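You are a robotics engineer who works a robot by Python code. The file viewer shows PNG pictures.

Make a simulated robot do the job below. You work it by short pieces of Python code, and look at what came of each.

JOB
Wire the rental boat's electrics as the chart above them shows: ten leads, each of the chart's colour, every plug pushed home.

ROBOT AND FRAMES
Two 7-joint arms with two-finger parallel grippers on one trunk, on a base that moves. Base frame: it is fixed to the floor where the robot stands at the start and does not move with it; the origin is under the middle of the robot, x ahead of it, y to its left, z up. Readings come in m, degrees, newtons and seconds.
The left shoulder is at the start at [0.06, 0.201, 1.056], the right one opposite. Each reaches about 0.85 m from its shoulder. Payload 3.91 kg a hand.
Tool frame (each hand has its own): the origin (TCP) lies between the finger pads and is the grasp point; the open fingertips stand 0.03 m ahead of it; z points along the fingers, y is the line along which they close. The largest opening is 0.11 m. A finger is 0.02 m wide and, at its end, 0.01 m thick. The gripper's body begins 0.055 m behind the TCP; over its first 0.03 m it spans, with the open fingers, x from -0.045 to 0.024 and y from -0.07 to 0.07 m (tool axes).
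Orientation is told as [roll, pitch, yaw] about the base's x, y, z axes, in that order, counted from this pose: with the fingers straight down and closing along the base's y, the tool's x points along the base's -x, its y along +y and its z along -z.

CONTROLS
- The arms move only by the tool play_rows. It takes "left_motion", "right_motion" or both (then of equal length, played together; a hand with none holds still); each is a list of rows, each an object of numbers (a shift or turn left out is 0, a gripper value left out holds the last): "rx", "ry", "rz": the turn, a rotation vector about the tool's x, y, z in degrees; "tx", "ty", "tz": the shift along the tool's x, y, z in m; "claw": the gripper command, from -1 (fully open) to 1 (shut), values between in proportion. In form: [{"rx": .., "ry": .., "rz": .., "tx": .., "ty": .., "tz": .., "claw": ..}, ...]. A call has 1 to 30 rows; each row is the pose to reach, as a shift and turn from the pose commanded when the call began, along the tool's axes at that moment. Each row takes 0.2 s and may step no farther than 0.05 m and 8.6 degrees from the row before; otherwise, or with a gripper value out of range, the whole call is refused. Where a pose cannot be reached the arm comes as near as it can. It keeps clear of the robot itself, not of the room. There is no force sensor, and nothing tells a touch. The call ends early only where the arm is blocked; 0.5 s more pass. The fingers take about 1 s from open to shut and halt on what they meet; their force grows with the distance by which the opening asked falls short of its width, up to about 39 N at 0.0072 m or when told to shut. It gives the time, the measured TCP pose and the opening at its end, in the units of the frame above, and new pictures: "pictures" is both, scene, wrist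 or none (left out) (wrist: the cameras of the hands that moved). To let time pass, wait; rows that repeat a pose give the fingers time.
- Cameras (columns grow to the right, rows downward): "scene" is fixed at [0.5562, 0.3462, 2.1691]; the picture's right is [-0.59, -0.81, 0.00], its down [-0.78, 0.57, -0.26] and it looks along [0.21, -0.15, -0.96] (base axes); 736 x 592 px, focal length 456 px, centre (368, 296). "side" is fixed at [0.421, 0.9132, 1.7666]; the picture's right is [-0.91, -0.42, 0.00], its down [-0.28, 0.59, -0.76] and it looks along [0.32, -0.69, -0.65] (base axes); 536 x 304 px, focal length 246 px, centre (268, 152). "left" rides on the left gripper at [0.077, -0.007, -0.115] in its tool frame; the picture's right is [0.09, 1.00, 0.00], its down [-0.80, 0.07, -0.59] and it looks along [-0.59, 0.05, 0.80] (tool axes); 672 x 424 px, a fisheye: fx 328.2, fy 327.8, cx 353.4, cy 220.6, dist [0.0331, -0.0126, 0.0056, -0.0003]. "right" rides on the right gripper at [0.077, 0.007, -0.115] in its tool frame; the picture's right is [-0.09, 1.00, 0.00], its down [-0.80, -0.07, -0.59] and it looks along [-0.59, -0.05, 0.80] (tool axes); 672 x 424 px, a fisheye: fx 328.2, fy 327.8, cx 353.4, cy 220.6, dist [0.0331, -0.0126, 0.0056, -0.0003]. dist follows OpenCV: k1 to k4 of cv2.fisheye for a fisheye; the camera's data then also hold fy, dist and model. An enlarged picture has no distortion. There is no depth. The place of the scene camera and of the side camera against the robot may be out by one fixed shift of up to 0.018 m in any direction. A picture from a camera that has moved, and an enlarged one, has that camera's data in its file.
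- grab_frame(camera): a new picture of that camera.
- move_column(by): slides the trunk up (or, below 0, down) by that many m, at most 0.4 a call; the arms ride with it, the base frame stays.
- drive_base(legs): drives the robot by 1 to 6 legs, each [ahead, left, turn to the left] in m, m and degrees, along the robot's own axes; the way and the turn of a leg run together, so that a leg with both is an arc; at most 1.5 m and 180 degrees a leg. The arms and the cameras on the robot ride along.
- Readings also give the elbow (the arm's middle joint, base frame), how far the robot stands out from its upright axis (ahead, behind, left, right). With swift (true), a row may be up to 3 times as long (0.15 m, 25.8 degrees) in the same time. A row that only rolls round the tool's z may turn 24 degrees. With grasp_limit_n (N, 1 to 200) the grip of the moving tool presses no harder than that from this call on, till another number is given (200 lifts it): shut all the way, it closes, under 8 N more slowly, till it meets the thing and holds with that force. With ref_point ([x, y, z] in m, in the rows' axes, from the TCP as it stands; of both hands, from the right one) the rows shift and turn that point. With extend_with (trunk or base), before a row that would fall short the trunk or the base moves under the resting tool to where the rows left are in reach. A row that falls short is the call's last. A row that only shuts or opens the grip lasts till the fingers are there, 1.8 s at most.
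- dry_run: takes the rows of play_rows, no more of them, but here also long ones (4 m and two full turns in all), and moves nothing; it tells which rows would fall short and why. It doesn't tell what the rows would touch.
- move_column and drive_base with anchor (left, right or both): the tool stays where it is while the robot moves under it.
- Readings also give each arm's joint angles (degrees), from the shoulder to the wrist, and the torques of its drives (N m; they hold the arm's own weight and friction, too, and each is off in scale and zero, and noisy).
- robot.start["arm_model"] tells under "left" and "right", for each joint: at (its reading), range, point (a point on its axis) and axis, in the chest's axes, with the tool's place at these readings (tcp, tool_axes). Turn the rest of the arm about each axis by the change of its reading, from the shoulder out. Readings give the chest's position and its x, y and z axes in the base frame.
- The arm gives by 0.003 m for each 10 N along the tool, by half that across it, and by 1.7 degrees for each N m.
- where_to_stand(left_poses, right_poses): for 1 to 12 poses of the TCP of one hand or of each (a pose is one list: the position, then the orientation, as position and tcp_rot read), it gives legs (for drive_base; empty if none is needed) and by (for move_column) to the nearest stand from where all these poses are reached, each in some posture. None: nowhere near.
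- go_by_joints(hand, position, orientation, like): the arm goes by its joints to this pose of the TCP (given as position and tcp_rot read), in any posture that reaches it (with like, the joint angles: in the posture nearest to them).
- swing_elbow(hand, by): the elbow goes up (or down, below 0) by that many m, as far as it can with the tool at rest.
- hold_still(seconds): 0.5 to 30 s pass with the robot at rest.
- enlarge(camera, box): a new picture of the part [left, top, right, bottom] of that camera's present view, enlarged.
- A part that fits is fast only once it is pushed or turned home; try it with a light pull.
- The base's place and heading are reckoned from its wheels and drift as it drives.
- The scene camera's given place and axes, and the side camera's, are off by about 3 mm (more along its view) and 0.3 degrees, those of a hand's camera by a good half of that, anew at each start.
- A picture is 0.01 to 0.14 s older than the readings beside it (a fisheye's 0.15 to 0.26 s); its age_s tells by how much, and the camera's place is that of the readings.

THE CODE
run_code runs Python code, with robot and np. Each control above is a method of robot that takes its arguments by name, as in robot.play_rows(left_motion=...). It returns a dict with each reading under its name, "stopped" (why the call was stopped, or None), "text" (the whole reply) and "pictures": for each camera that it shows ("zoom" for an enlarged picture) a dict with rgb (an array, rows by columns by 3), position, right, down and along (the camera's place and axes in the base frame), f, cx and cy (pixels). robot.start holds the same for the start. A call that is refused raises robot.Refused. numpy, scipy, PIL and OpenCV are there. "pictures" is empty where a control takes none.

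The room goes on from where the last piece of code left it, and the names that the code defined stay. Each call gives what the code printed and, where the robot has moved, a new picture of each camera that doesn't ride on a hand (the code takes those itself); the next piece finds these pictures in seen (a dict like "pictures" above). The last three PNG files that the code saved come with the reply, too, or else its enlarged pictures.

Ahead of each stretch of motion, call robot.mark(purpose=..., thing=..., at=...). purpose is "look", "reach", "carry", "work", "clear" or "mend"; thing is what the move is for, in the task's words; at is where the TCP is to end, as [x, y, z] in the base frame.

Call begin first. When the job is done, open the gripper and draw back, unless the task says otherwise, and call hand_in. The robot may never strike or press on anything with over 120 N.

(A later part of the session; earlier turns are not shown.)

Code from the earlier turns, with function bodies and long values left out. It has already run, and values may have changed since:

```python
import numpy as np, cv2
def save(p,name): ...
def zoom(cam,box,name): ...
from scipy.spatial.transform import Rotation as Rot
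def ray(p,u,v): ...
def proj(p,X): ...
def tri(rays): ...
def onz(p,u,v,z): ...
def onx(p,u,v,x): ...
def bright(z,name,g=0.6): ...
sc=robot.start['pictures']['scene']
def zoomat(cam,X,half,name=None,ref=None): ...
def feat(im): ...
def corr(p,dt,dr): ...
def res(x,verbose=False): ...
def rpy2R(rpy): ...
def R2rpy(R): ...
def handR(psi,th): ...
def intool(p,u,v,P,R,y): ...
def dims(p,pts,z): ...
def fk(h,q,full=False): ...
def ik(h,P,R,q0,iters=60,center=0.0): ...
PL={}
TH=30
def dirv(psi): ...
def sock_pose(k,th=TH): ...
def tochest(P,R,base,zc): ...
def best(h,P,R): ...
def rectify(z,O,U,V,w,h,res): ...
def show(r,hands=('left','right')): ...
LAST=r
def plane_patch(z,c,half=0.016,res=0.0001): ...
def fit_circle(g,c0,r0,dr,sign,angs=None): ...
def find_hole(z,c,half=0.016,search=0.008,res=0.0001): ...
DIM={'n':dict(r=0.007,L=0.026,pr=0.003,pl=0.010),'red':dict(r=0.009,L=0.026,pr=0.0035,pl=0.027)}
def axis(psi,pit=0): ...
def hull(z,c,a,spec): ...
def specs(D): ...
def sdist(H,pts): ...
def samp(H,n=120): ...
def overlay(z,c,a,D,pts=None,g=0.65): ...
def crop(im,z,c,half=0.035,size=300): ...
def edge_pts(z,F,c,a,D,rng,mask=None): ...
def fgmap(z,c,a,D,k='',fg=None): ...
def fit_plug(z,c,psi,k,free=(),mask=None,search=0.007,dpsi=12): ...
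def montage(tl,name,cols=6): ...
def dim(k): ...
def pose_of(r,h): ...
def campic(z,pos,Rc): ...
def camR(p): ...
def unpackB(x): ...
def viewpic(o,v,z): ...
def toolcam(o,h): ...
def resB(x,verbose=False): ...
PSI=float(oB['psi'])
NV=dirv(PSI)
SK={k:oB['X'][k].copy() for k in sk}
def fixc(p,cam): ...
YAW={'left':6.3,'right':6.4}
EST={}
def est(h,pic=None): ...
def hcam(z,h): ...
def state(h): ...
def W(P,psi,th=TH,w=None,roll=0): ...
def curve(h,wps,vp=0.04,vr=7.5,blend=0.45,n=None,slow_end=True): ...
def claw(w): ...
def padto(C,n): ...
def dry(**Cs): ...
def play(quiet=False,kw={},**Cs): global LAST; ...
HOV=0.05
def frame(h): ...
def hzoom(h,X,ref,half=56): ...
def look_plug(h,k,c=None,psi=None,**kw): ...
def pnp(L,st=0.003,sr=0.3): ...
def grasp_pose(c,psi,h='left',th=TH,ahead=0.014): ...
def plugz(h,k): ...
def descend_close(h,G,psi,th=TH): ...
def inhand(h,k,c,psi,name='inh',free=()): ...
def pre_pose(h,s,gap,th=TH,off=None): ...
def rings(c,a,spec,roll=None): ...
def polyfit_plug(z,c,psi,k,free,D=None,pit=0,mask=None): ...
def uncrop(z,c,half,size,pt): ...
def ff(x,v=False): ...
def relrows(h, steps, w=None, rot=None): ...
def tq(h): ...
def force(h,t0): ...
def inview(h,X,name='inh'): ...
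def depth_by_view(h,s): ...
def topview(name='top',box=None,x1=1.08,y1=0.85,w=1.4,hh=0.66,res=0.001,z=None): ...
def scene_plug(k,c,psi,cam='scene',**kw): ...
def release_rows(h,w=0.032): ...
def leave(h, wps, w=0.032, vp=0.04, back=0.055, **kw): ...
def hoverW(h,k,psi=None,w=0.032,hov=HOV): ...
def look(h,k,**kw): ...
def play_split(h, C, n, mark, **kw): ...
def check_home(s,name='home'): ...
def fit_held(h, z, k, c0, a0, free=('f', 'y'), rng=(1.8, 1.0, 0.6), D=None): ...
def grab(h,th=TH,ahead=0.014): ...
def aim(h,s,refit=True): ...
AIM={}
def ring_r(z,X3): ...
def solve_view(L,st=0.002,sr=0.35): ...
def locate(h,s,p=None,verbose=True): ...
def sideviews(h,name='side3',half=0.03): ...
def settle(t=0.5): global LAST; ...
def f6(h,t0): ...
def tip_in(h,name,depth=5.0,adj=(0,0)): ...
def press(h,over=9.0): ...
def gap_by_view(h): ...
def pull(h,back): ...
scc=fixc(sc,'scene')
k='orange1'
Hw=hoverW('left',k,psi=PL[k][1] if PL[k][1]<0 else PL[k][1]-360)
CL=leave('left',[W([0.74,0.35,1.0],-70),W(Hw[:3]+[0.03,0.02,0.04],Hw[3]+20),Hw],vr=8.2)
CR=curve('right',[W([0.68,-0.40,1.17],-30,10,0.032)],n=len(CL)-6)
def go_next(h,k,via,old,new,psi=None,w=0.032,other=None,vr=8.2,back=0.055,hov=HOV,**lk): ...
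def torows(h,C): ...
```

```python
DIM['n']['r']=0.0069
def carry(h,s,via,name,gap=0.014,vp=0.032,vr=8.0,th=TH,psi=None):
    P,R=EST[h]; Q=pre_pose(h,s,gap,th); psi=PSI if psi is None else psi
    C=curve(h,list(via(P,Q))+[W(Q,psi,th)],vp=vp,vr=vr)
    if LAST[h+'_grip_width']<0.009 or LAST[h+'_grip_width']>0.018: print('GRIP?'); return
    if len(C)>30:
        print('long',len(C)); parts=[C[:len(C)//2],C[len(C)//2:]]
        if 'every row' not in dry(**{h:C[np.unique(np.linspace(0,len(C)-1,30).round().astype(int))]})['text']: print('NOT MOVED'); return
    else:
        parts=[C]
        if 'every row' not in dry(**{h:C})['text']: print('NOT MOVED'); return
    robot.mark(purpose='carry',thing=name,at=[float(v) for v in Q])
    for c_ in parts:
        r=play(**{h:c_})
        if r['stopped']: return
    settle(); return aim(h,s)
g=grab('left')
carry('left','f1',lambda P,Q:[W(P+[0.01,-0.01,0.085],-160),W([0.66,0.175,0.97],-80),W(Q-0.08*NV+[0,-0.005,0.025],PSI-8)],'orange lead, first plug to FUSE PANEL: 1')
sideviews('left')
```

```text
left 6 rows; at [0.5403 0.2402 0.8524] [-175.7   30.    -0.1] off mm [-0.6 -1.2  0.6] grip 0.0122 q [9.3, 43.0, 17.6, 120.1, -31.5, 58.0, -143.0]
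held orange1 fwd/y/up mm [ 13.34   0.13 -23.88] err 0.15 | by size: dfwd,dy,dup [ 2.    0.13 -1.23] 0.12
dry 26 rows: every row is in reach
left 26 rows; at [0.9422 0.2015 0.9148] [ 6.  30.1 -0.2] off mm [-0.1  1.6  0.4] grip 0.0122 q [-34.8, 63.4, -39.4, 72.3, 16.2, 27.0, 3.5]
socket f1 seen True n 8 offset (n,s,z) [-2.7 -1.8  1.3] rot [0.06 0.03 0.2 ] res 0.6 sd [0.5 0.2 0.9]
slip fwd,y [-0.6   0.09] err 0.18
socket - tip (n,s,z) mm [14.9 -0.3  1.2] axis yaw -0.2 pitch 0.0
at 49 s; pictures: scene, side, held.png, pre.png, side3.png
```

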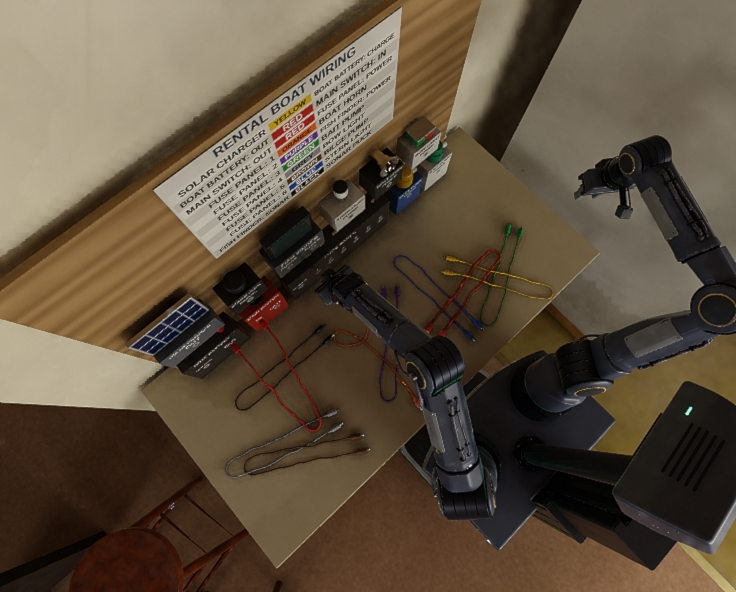

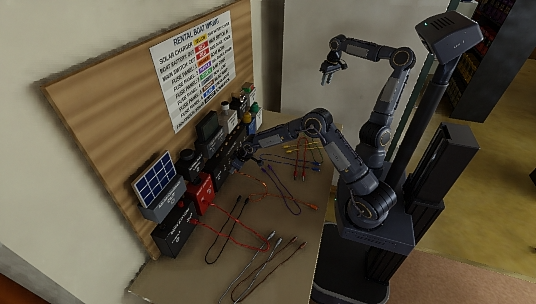

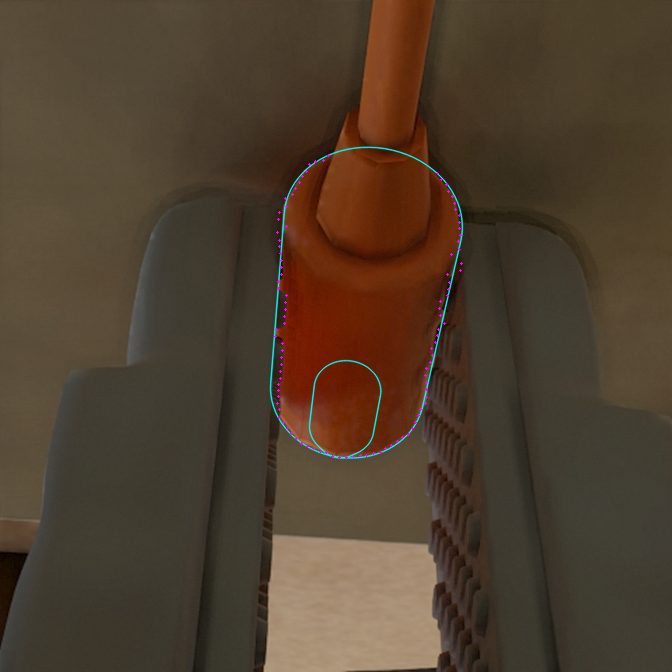

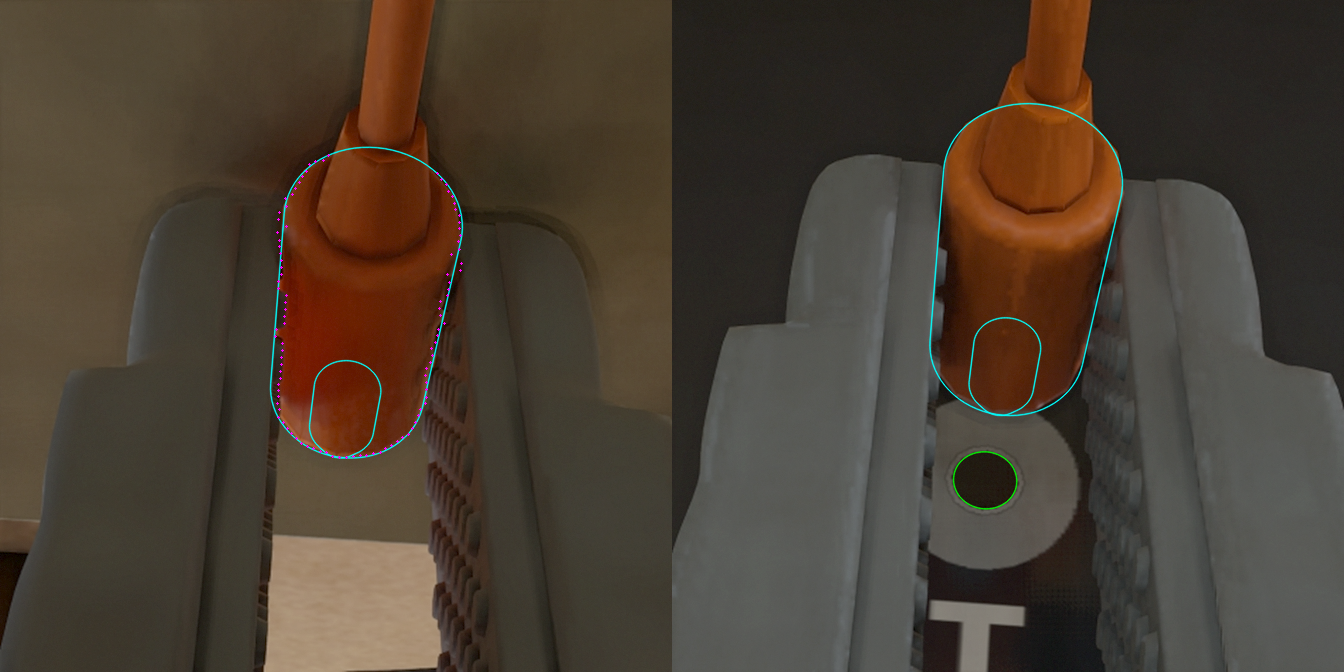

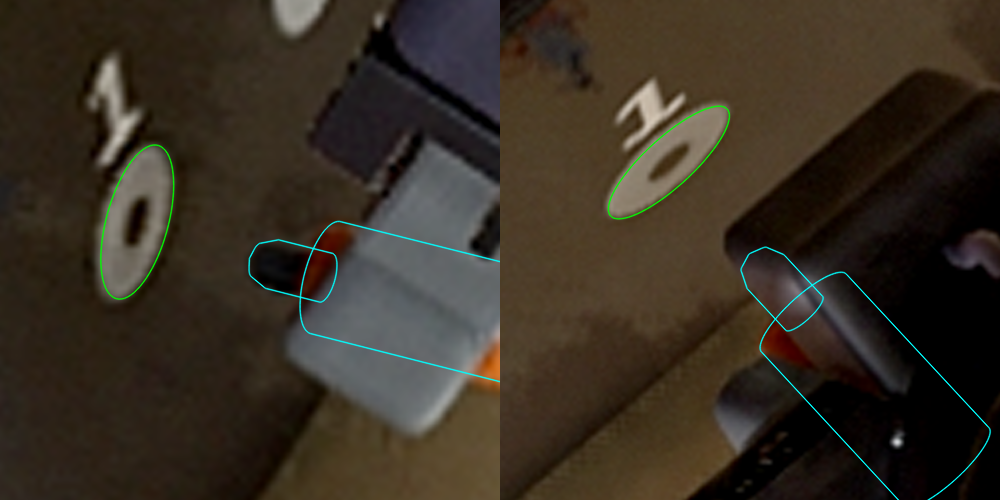

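```python
def insert(h,name,over=9.5,adj=(0,0),depth=4.0,pullmm=2.3):
    F=tip_in(h,name,depth,adj)
    if abs((tq(h)-AIM[h]['t0'])[5])>1.3:
        print('RESISTANCE at the tip'); inview(h,AIM[h]['Xs']-0.02*NV); return False
    F=press(h,over)
    if abs((tq(h)-AIM[h]['t0'])[5])>3.0: pull(h,over+pullmm)
    else: print('LOW press force')
    gap_by_view(h); return True
insert('left','orange lead, first plug into FUSE PANEL: 1')
```

```text
tip in: moved [18.3  0.1  2.1] of 18.9 force [ 5.1 -0.6  0.2] dtau [-0.1  -0.75 -0.37 -1.8   0.03 -0.83  0.04]
press: force [24.  -1.8 -1.5] dtau [ 0.77 -2.63 -1.5  -6.86  0.   -4.42  0.09] tilt 28.6
pull: force [-3.9 -0.3  1.4] dtau [-0.88 -0.15  0.25  0.72  0.09  0.4   0.07] tilt 30.2
socket f1 seen False n 7 offset (n,s,z) [-2.1 -1.9  0.9] rot [0.06 0.02 0.07] res 0.6 sd [0.5 0.2 0.8]
face - socket (n,s,z) mm [ 0.1 -0.1  0.1] slip [-0.7  0.1]
at 52 s; pictures: scene, side, seat.png
```

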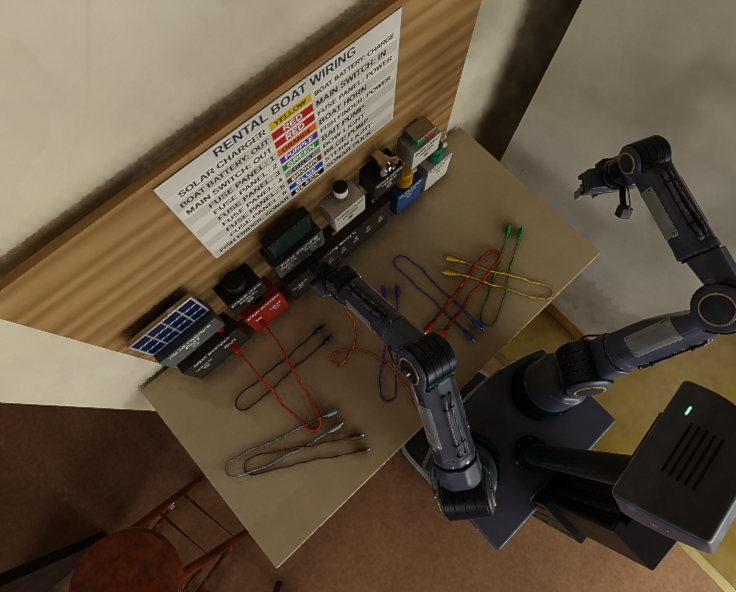

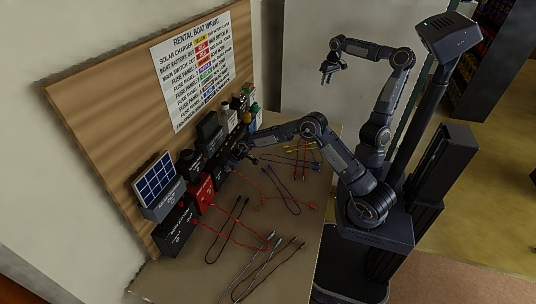

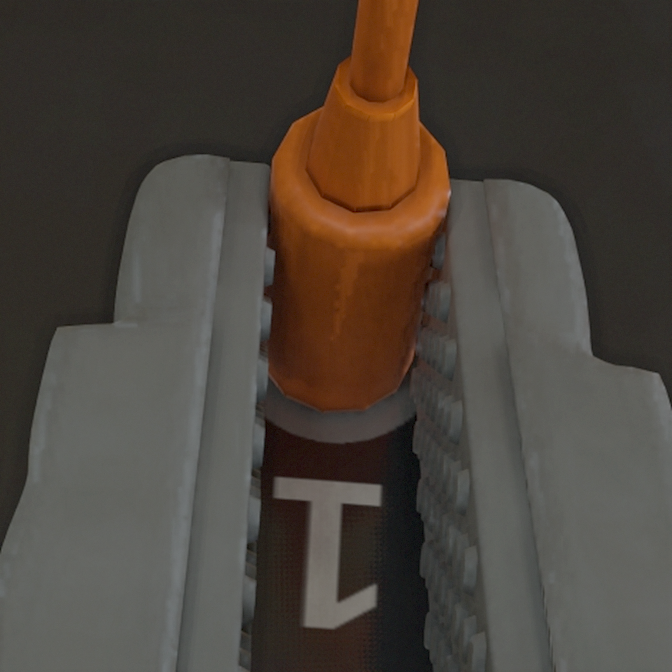

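```python
topview(box=[170,200,620,560])
try: PL['purple1']=scene_plug('purple1',PL['purple1'][0],-28)
except Exception as e: print(e)
PL['purple2']=scene_plug('purple2',PL['purple2'][0],-37)
```

```text
purple1 scene [0.8454 0.0786 0.8273] -28.5 err 0.12 95
purple2 scene [0.8247 0.0443 0.8273] -37.3 err 0.09 95
at 52 s; pictures: top.png, sp_purple1.png, sp_purple2.png
```

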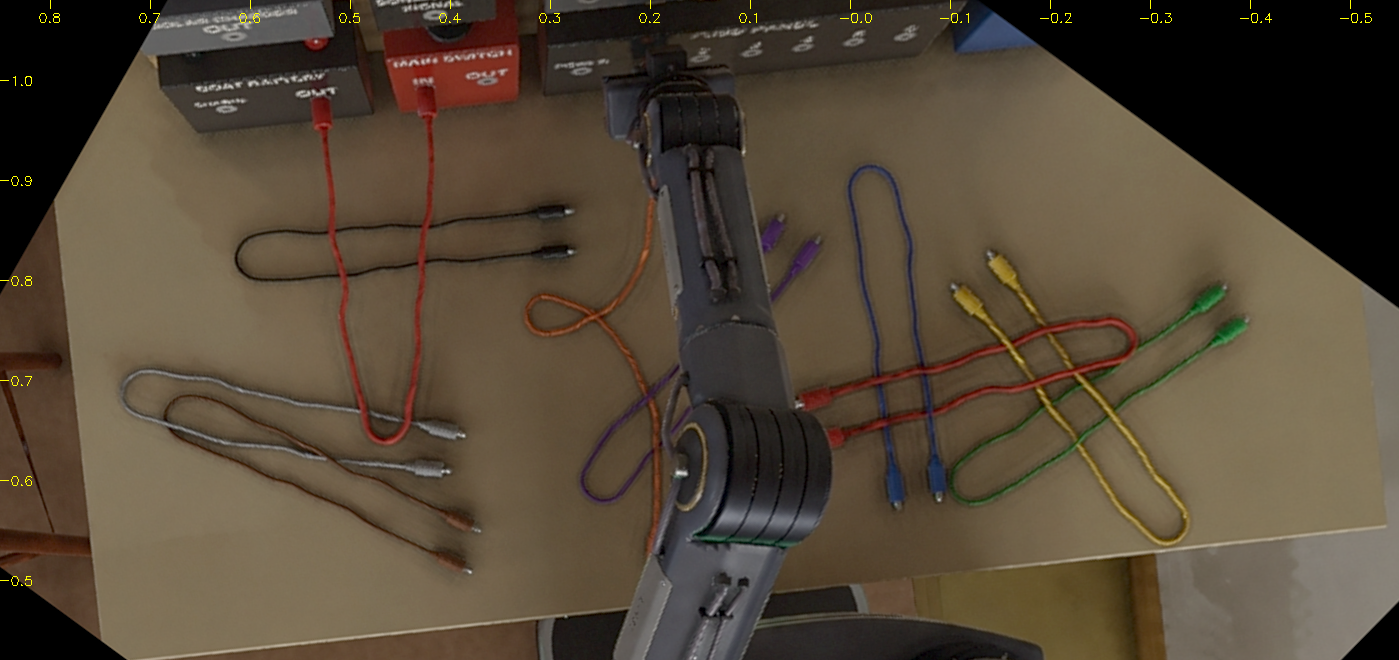

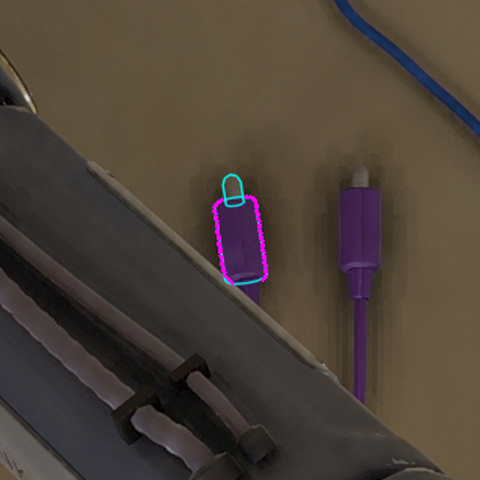

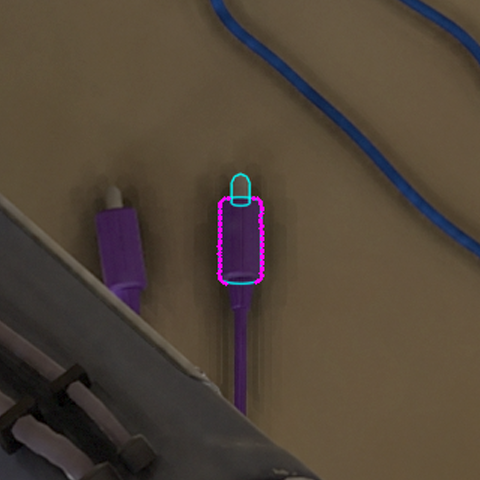

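```python
def chain_test(h,wps):
    s0=state(h); pts=[s0]+[np.array(w,float) for w in wps]; pts=np.array(pts); pts[:,6]=0.03
    d=np.diff(pts,axis=0); L=np.maximum(np.linalg.norm(d[:,:3],axis=1)/0.1,np.linalg.norm(d[:,3:6],axis=1)/20); nn=np.maximum(1,np.floor(L/L.sum()*(30-len(L)))+1).astype(int); nn=np.minimum(nn,np.ceil(L*2).astype(int)+1)
    C=np.vstack([pts[i]+d[i]*np.linspace(0,1,nn[i]+1)[1:,None] for i in range(len(d))]); print('segment ends',np.cumsum(nn)); return dry(**{h:C})
def sockW(s,gap=0.0,pl=0.01): return W(SK[s]-(0.027+gap+(pl if gap else 0))*NV+[0,0,0.024],PSI)
k='purple1'; Hw=hoverW('left',k); P,R=EST['left']
r=chain_test('left',[W(P-R[:,2]*0.055,PSI),Hw,W(Hw[:3]-[0,0,HOV],Hw[3]),W(Hw[:3]+[0,0,0.02],Hw[3]),sockW('f2',0.05),sockW('f2')])
if 'every row' in r['text']:
    f=go_next('left',k,lambda Hw:[W(Hw[:3]+[0.02,0.03,0.045],Hw[3]+10)],'orange lead, first plug','purple lead, first plug')
    check_home('f1')
```

```text
segment ends [ 3  8 11 14 19 22]
dry 22 rows: every row is in reach
dry 7 rows: every row is in reach
left 7 rows; at [0.8306 0.0821 0.9028] [-28.5  30.    0.1] off mm [-0.8 -1.   1. ] grip 0.0327 q [-34.9, 51.6, -18.0, 95.1, 8.5, 13.3, -20.9]
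purple1 at [0.8426 0.0763 0.8279] psi -29.0 moved mm [-1.  -0.1  0. ] err 0.08 96 pit 0.0 {'r': 6.9, 'L': 26.0, 'pr': 3.0, 'pl': 10.0}
at 55 s; pictures: scene, side, look.png, home.png
```

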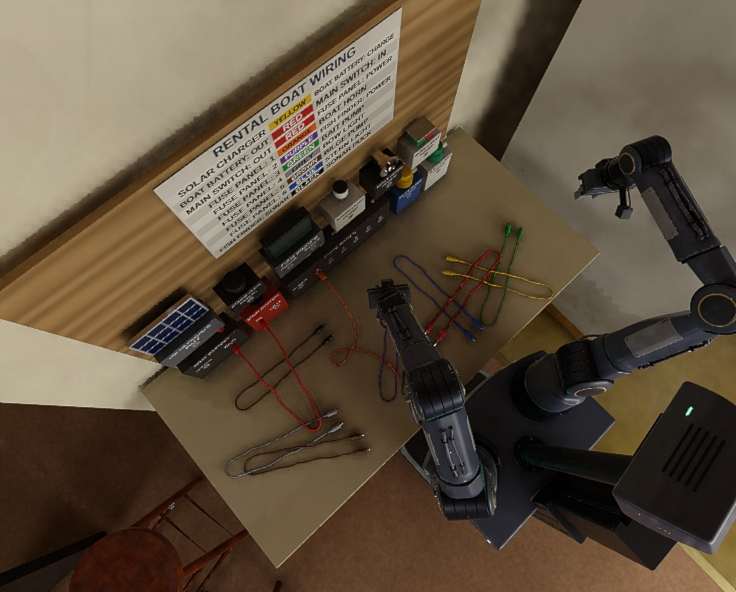

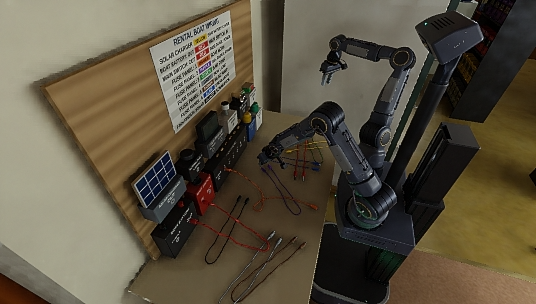

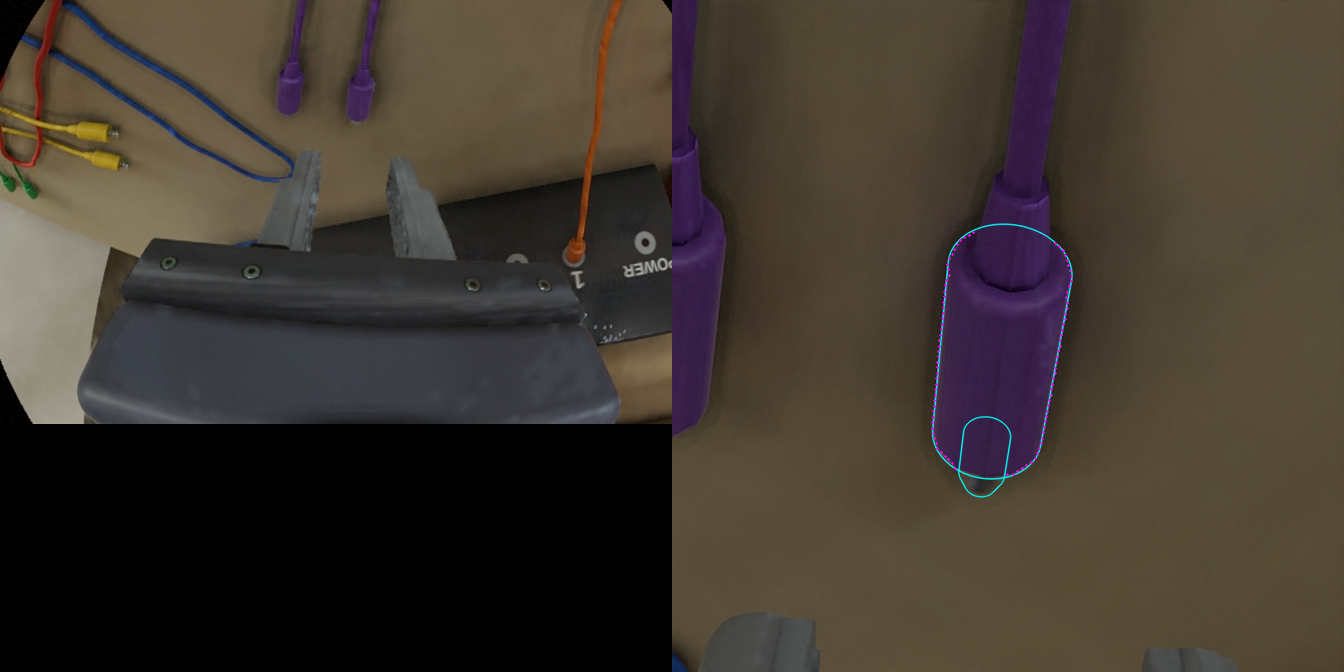

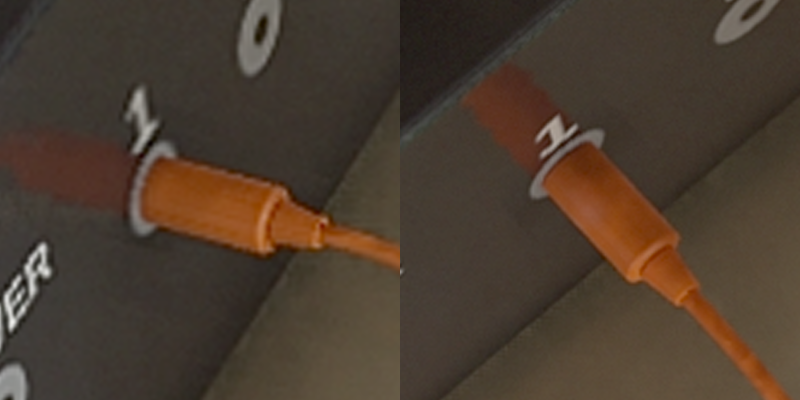

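```python
g=grab('left')
carry('left','f2',lambda P,Q:[W(P+[0.005,0.005,0.07],YAW['left']+5),W(Q-0.05*NV+[0,-0.01,0.012],PSI-4)],'purple lead, first plug to FUSE PANEL: 2')
```

```text
left 6 rows; at [0.8306 0.0842 0.8536] [-28.6  29.7  -0.6] off mm [0.2 1.1 1.8] grip 0.0121 q [-29.9, 57.2, -14.1, 94.7, 8.0, 7.6, -22.8]
held purple1 fwd/y/up mm [ 15.14   0.22 -24.21] err 0.13 | by size: dfwd,dy,dup [ 1.63  0.12 -1.03] 0.1
dry 8 rows: every row is in reach
left 8 rows; at [0.9451 0.1492 0.9166] [ 6.2 30.3 -0.1] off mm [-0.6 -1.7  1.9] grip 0.0121 q [-40.7, 67.8, -43.1, 68.7, 19.3, 30.0, 7.9]
socket f2 seen True n 7 offset (n,s,z) [-2.5 -1.9  0.9] rot [-0.    0.    0.06] res 0.6 sd [0.5 0.2 0.9]
slip fwd,y [-0.24  0.01] err 0.16
socket - tip (n,s,z) mm [14.   1.8 -1.1] axis yaw -0.2 pitch 0.3
at 60 s; pictures: scene, side, held.png, pre.png
```

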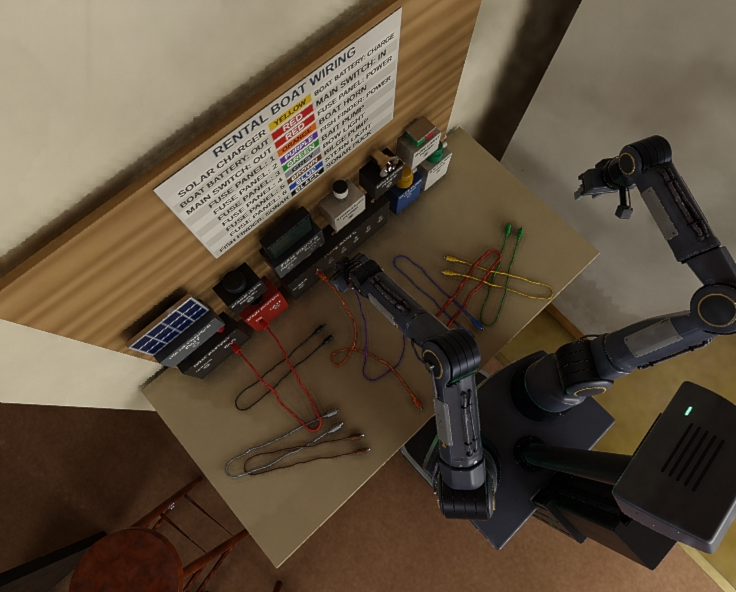

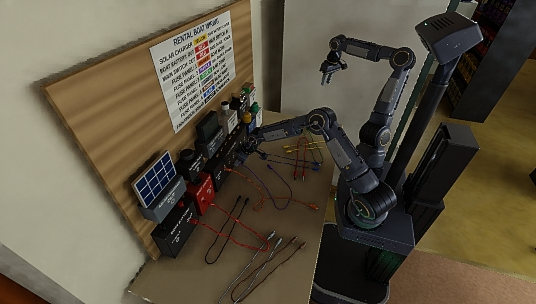

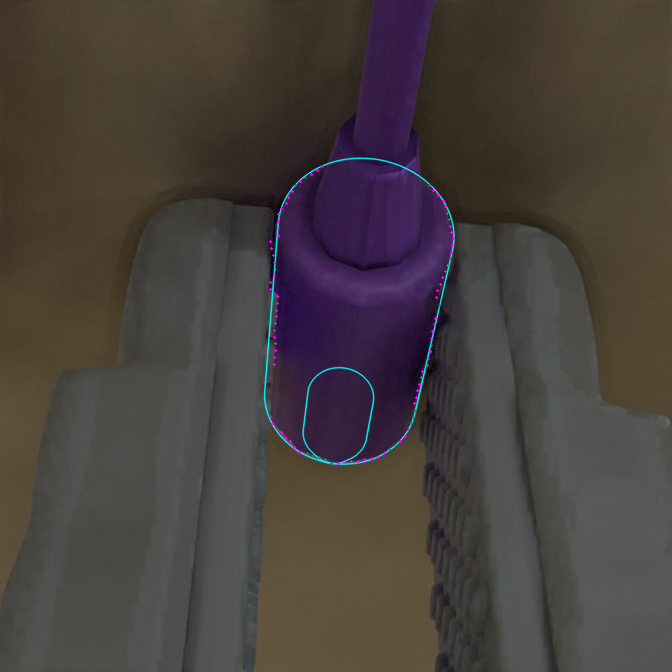

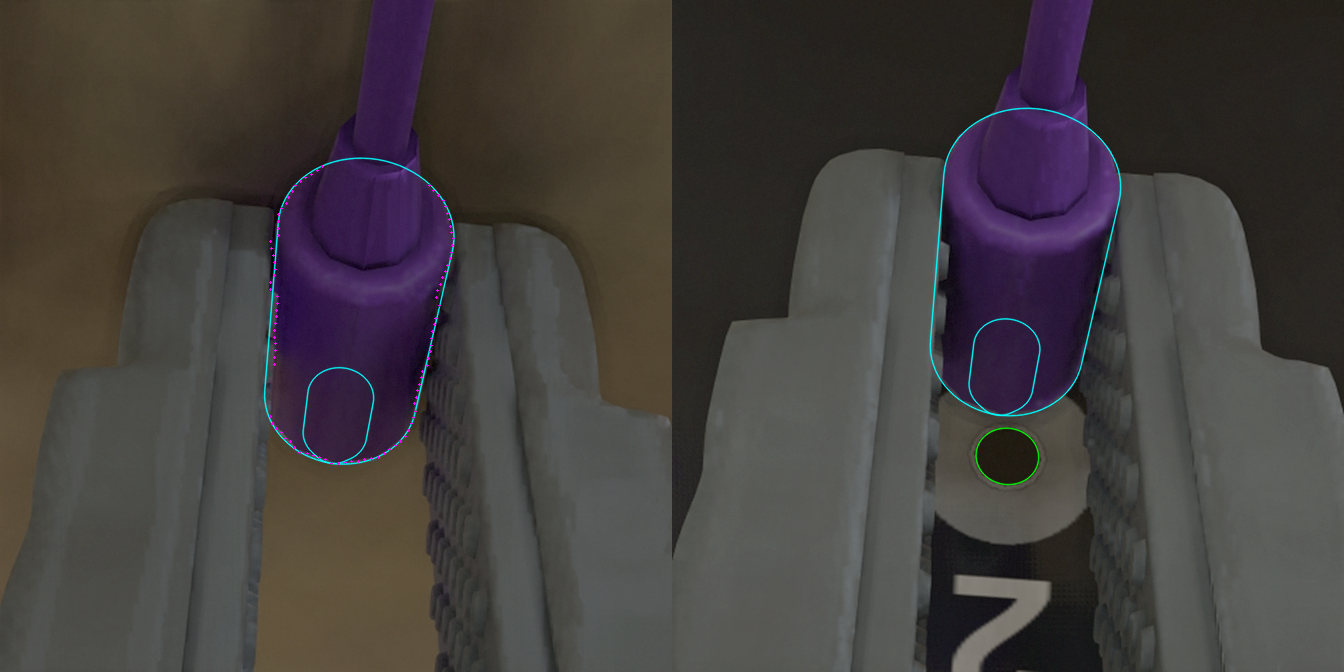

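```python
insert('left','purple lead, first plug into FUSE PANEL: 2',pullmm=2.8)
topview(box=[170,200,620,560]);
z=zoom('scene',[410,235,533,334],'x2'); bright(z,'x2')
```

```text
tip in: moved [18.1  3.2 -0.8] of 18.0 force [ 3.9 -0.9 -1. ] dtau [ 0.23 -0.06  0.12 -0.92  0.01 -0.63  0.05]
press: force [24.4 -0.8 -3.3] dtau [ 3.01 -1.94 -2.39 -5.46 -0.32 -4.21  0.03] tilt 29.0
pull: force [-7.6  0.1  1.1] dtau [-1.18  0.61  0.69  1.7   0.05  1.2   0.11] tilt 30.6
socket f2 seen False n 6 offset (n,s,z) [-3.  -1.7  0.5] rot [ 0.14 -0.02  0.1 ] res 0.5 sd [0.5 0.3 0.8]
face - socket (n,s,z) mm [ 0.6  0.  -0.5] slip [-0.3  0. ]
at 63 s; pictures: scene, side, seat.png, top.png, x2.png
```

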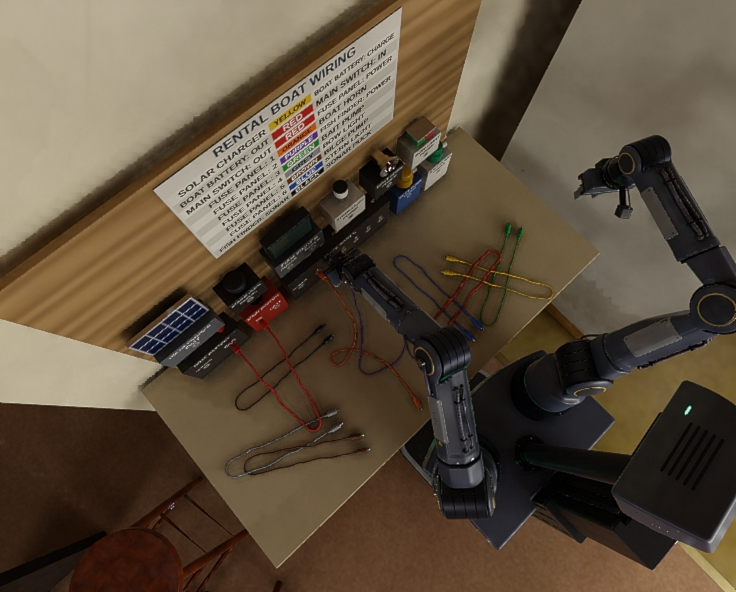

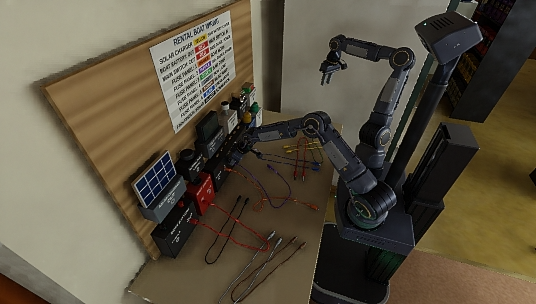

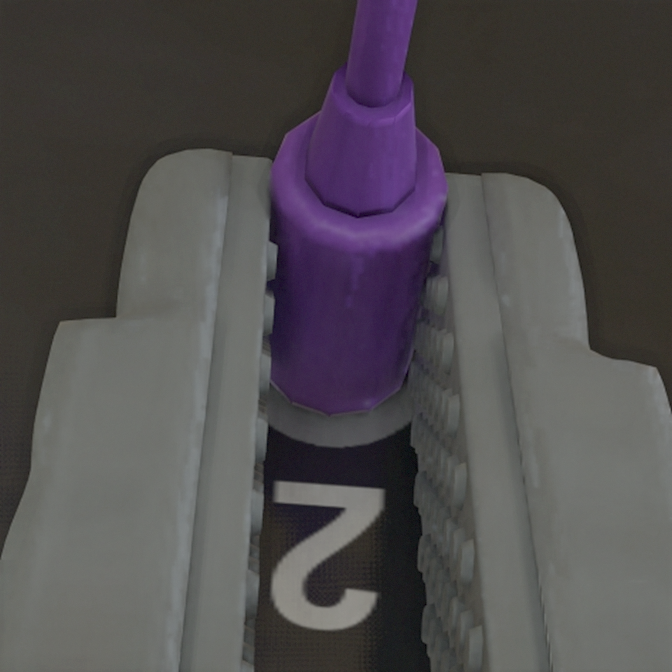

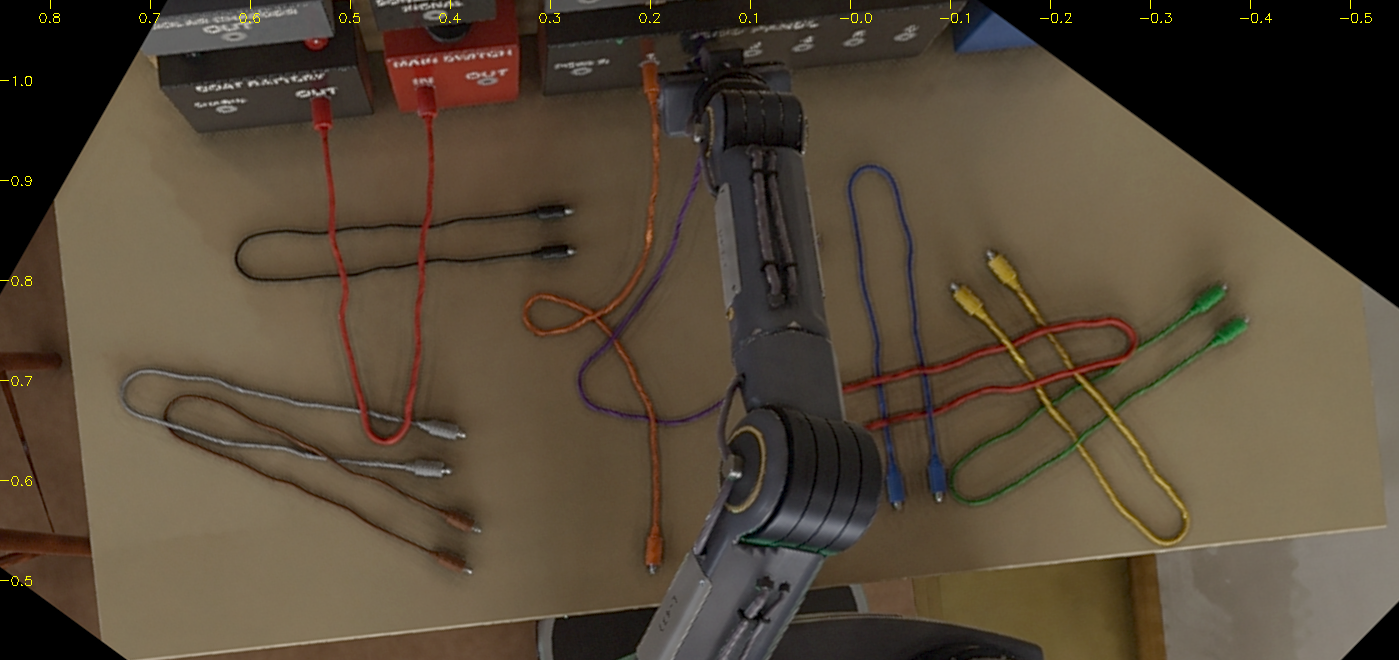

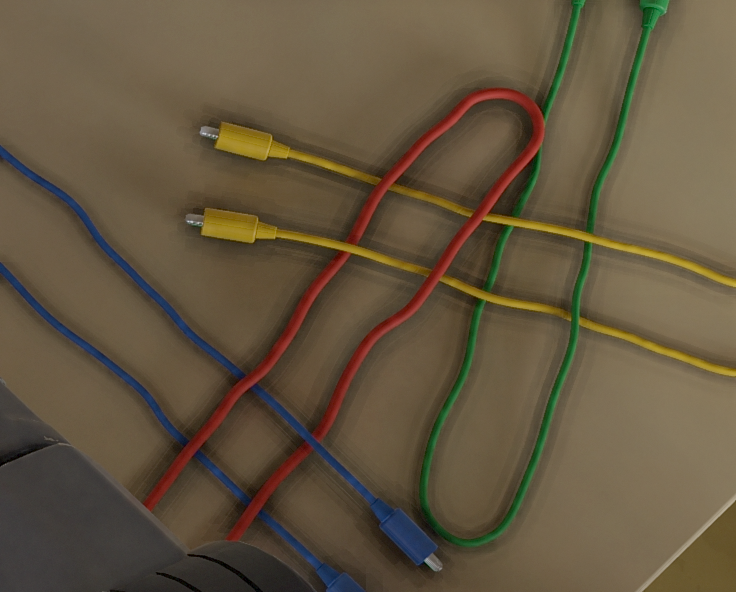

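```python
c2=scene_plug('purple2',PL['purple2'][0],-37,cam='side',search=0.02,dpsi=24)
k='purple2'; PL[k]=c2; Hw=hoverW('left',k); P,R=EST['left']
r=chain_test('left',[W(P-R[:,2]*0.055,PSI),Hw,W(Hw[:3]-[0,0,HOV],Hw[3]),W(Hw[:3]+[0,0,0.05],Hw[3]),sockW('ffpower',0.05),sockW('ffpower')])
```

```text
purple2 side [0.8253 0.0423 0.8273] -23.8 err 0.11 95
segment ends [ 2  7  9 13 19 22]
dry 22 rows: every row is in reach
at 63 s; pictures: scene, side, sp_purple2.png
```

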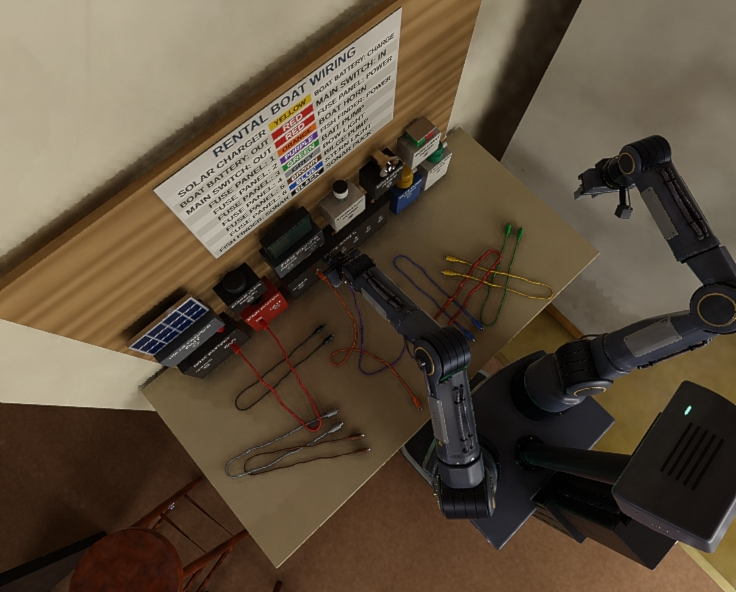

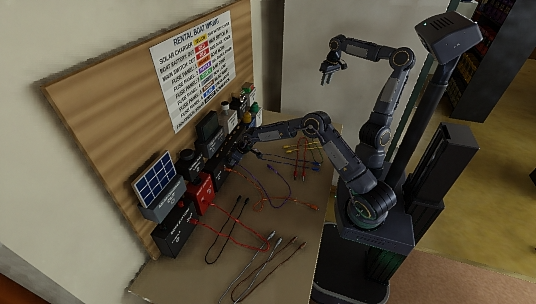

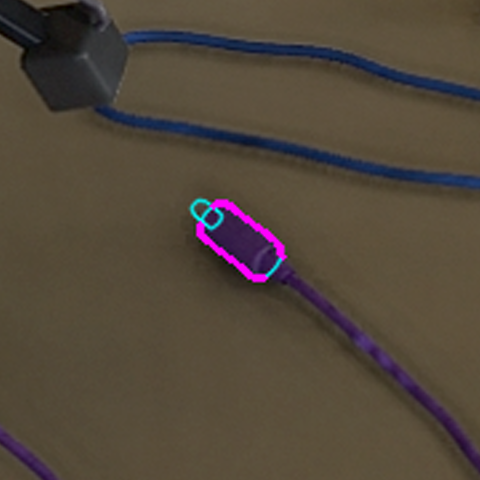

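```python
f=go_next('left','purple2',lambda Hw:[W(Hw[:3]+[0.02,0.03,0.045],Hw[3]+10)],'purple lead, first plug','purple lead, second plug')
check_home('f2')
```

```text
dry 8 rows: every row is in reach
left 8 rows; at [0.8109 0.0479 0.9035] [-23.3  30.1  -0.2] off mm [0.1 2.2 1.7] grip 0.0321 q [-45.8, 53.9, -24.5, 97.0, 12.1, 11.9, -11.6]
purple2 at [0.8223 0.0402 0.8279] psi -23.3 moved mm [-1.4  0.1  0. ] err 0.12 96 pit 0.0 {'r': 6.9, 'L': 26.0, 'pr': 3.0, 'pl': 10.0}
at 66 s; pictures: scene, side, look.png, home.png
```

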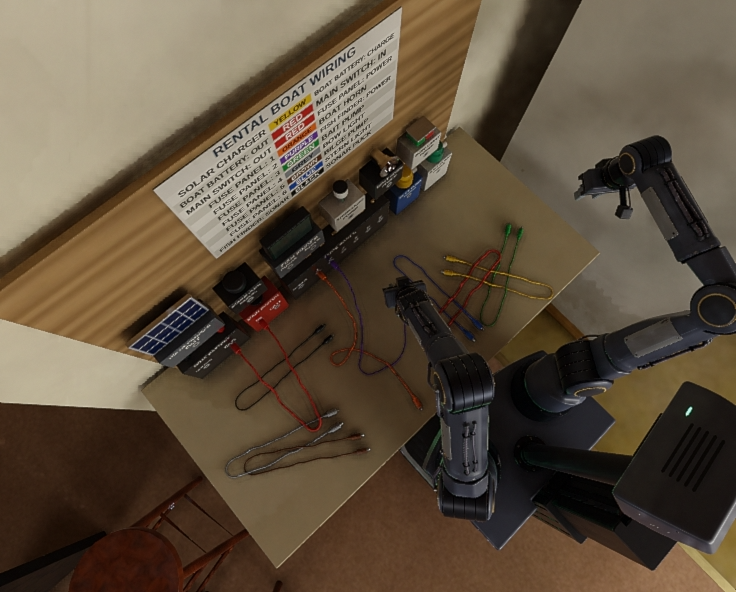

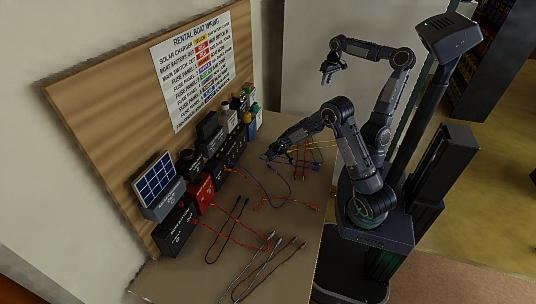

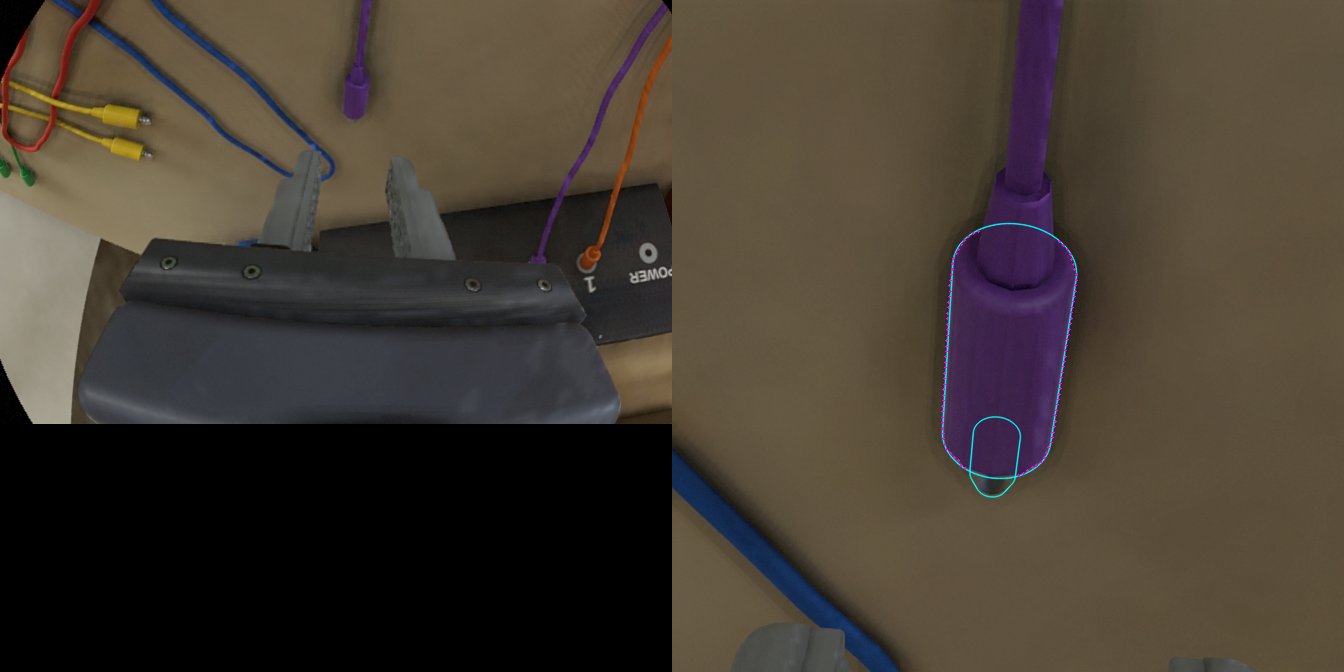

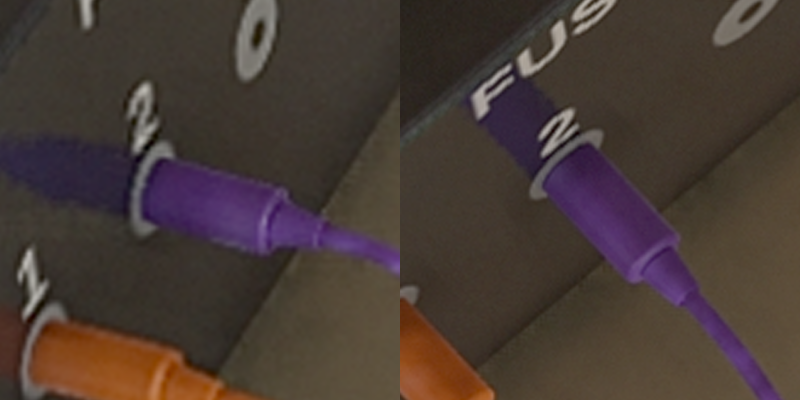

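```python
g=grab('left')
carry('left','ffpower',lambda P,Q:[W(P+[0.0,0.01,0.11],YAW['left']+5),W(Q-0.07*NV+[0,-0.02,0.0],PSI-4)],'purple lead, second plug to FISH FINDER: POWER')
sideviews('left')
```

```text
left 6 rows; at [0.8105 0.0439 0.8513] [-23.4  29.9  -0.1] off mm [ 1.1 -1.8 -0.5] grip 0.0118 q [-42.2, 60.2, -21.3, 96.6, 12.3, 5.2, -12.0]
held purple2 fwd/y/up mm [ 13.66   0.14 -23.12] err 0.13 | by size: dfwd,dy,dup [ 1.69  0.12 -1.07] 0.08
dry 13 rows: every row is in reach
left 13 rows; at [0.9446 0.1944 1.0946] [ 6.5 30.  -0.2] off mm [1.8 2.7 1. ] grip 0.0118 q [-41.7, 53.6, -48.0, 57.7, 14.2, 53.4, 6.0]
socket ffpower seen True n 11 offset (n,s,z) [-2.6 -1.4  0.3] rot [0.1  0.06 0.06] res 0.8 sd [0.1 0.1 0.1]
slip fwd,y [-0.11 -0.02] err 0.24
socket - tip (n,s,z) mm [12.5 -1.2 -0.6] axis yaw 0.2 pitch -0.1
at 73 s; pictures: scene, side, held.png, pre.png, side3.png
```

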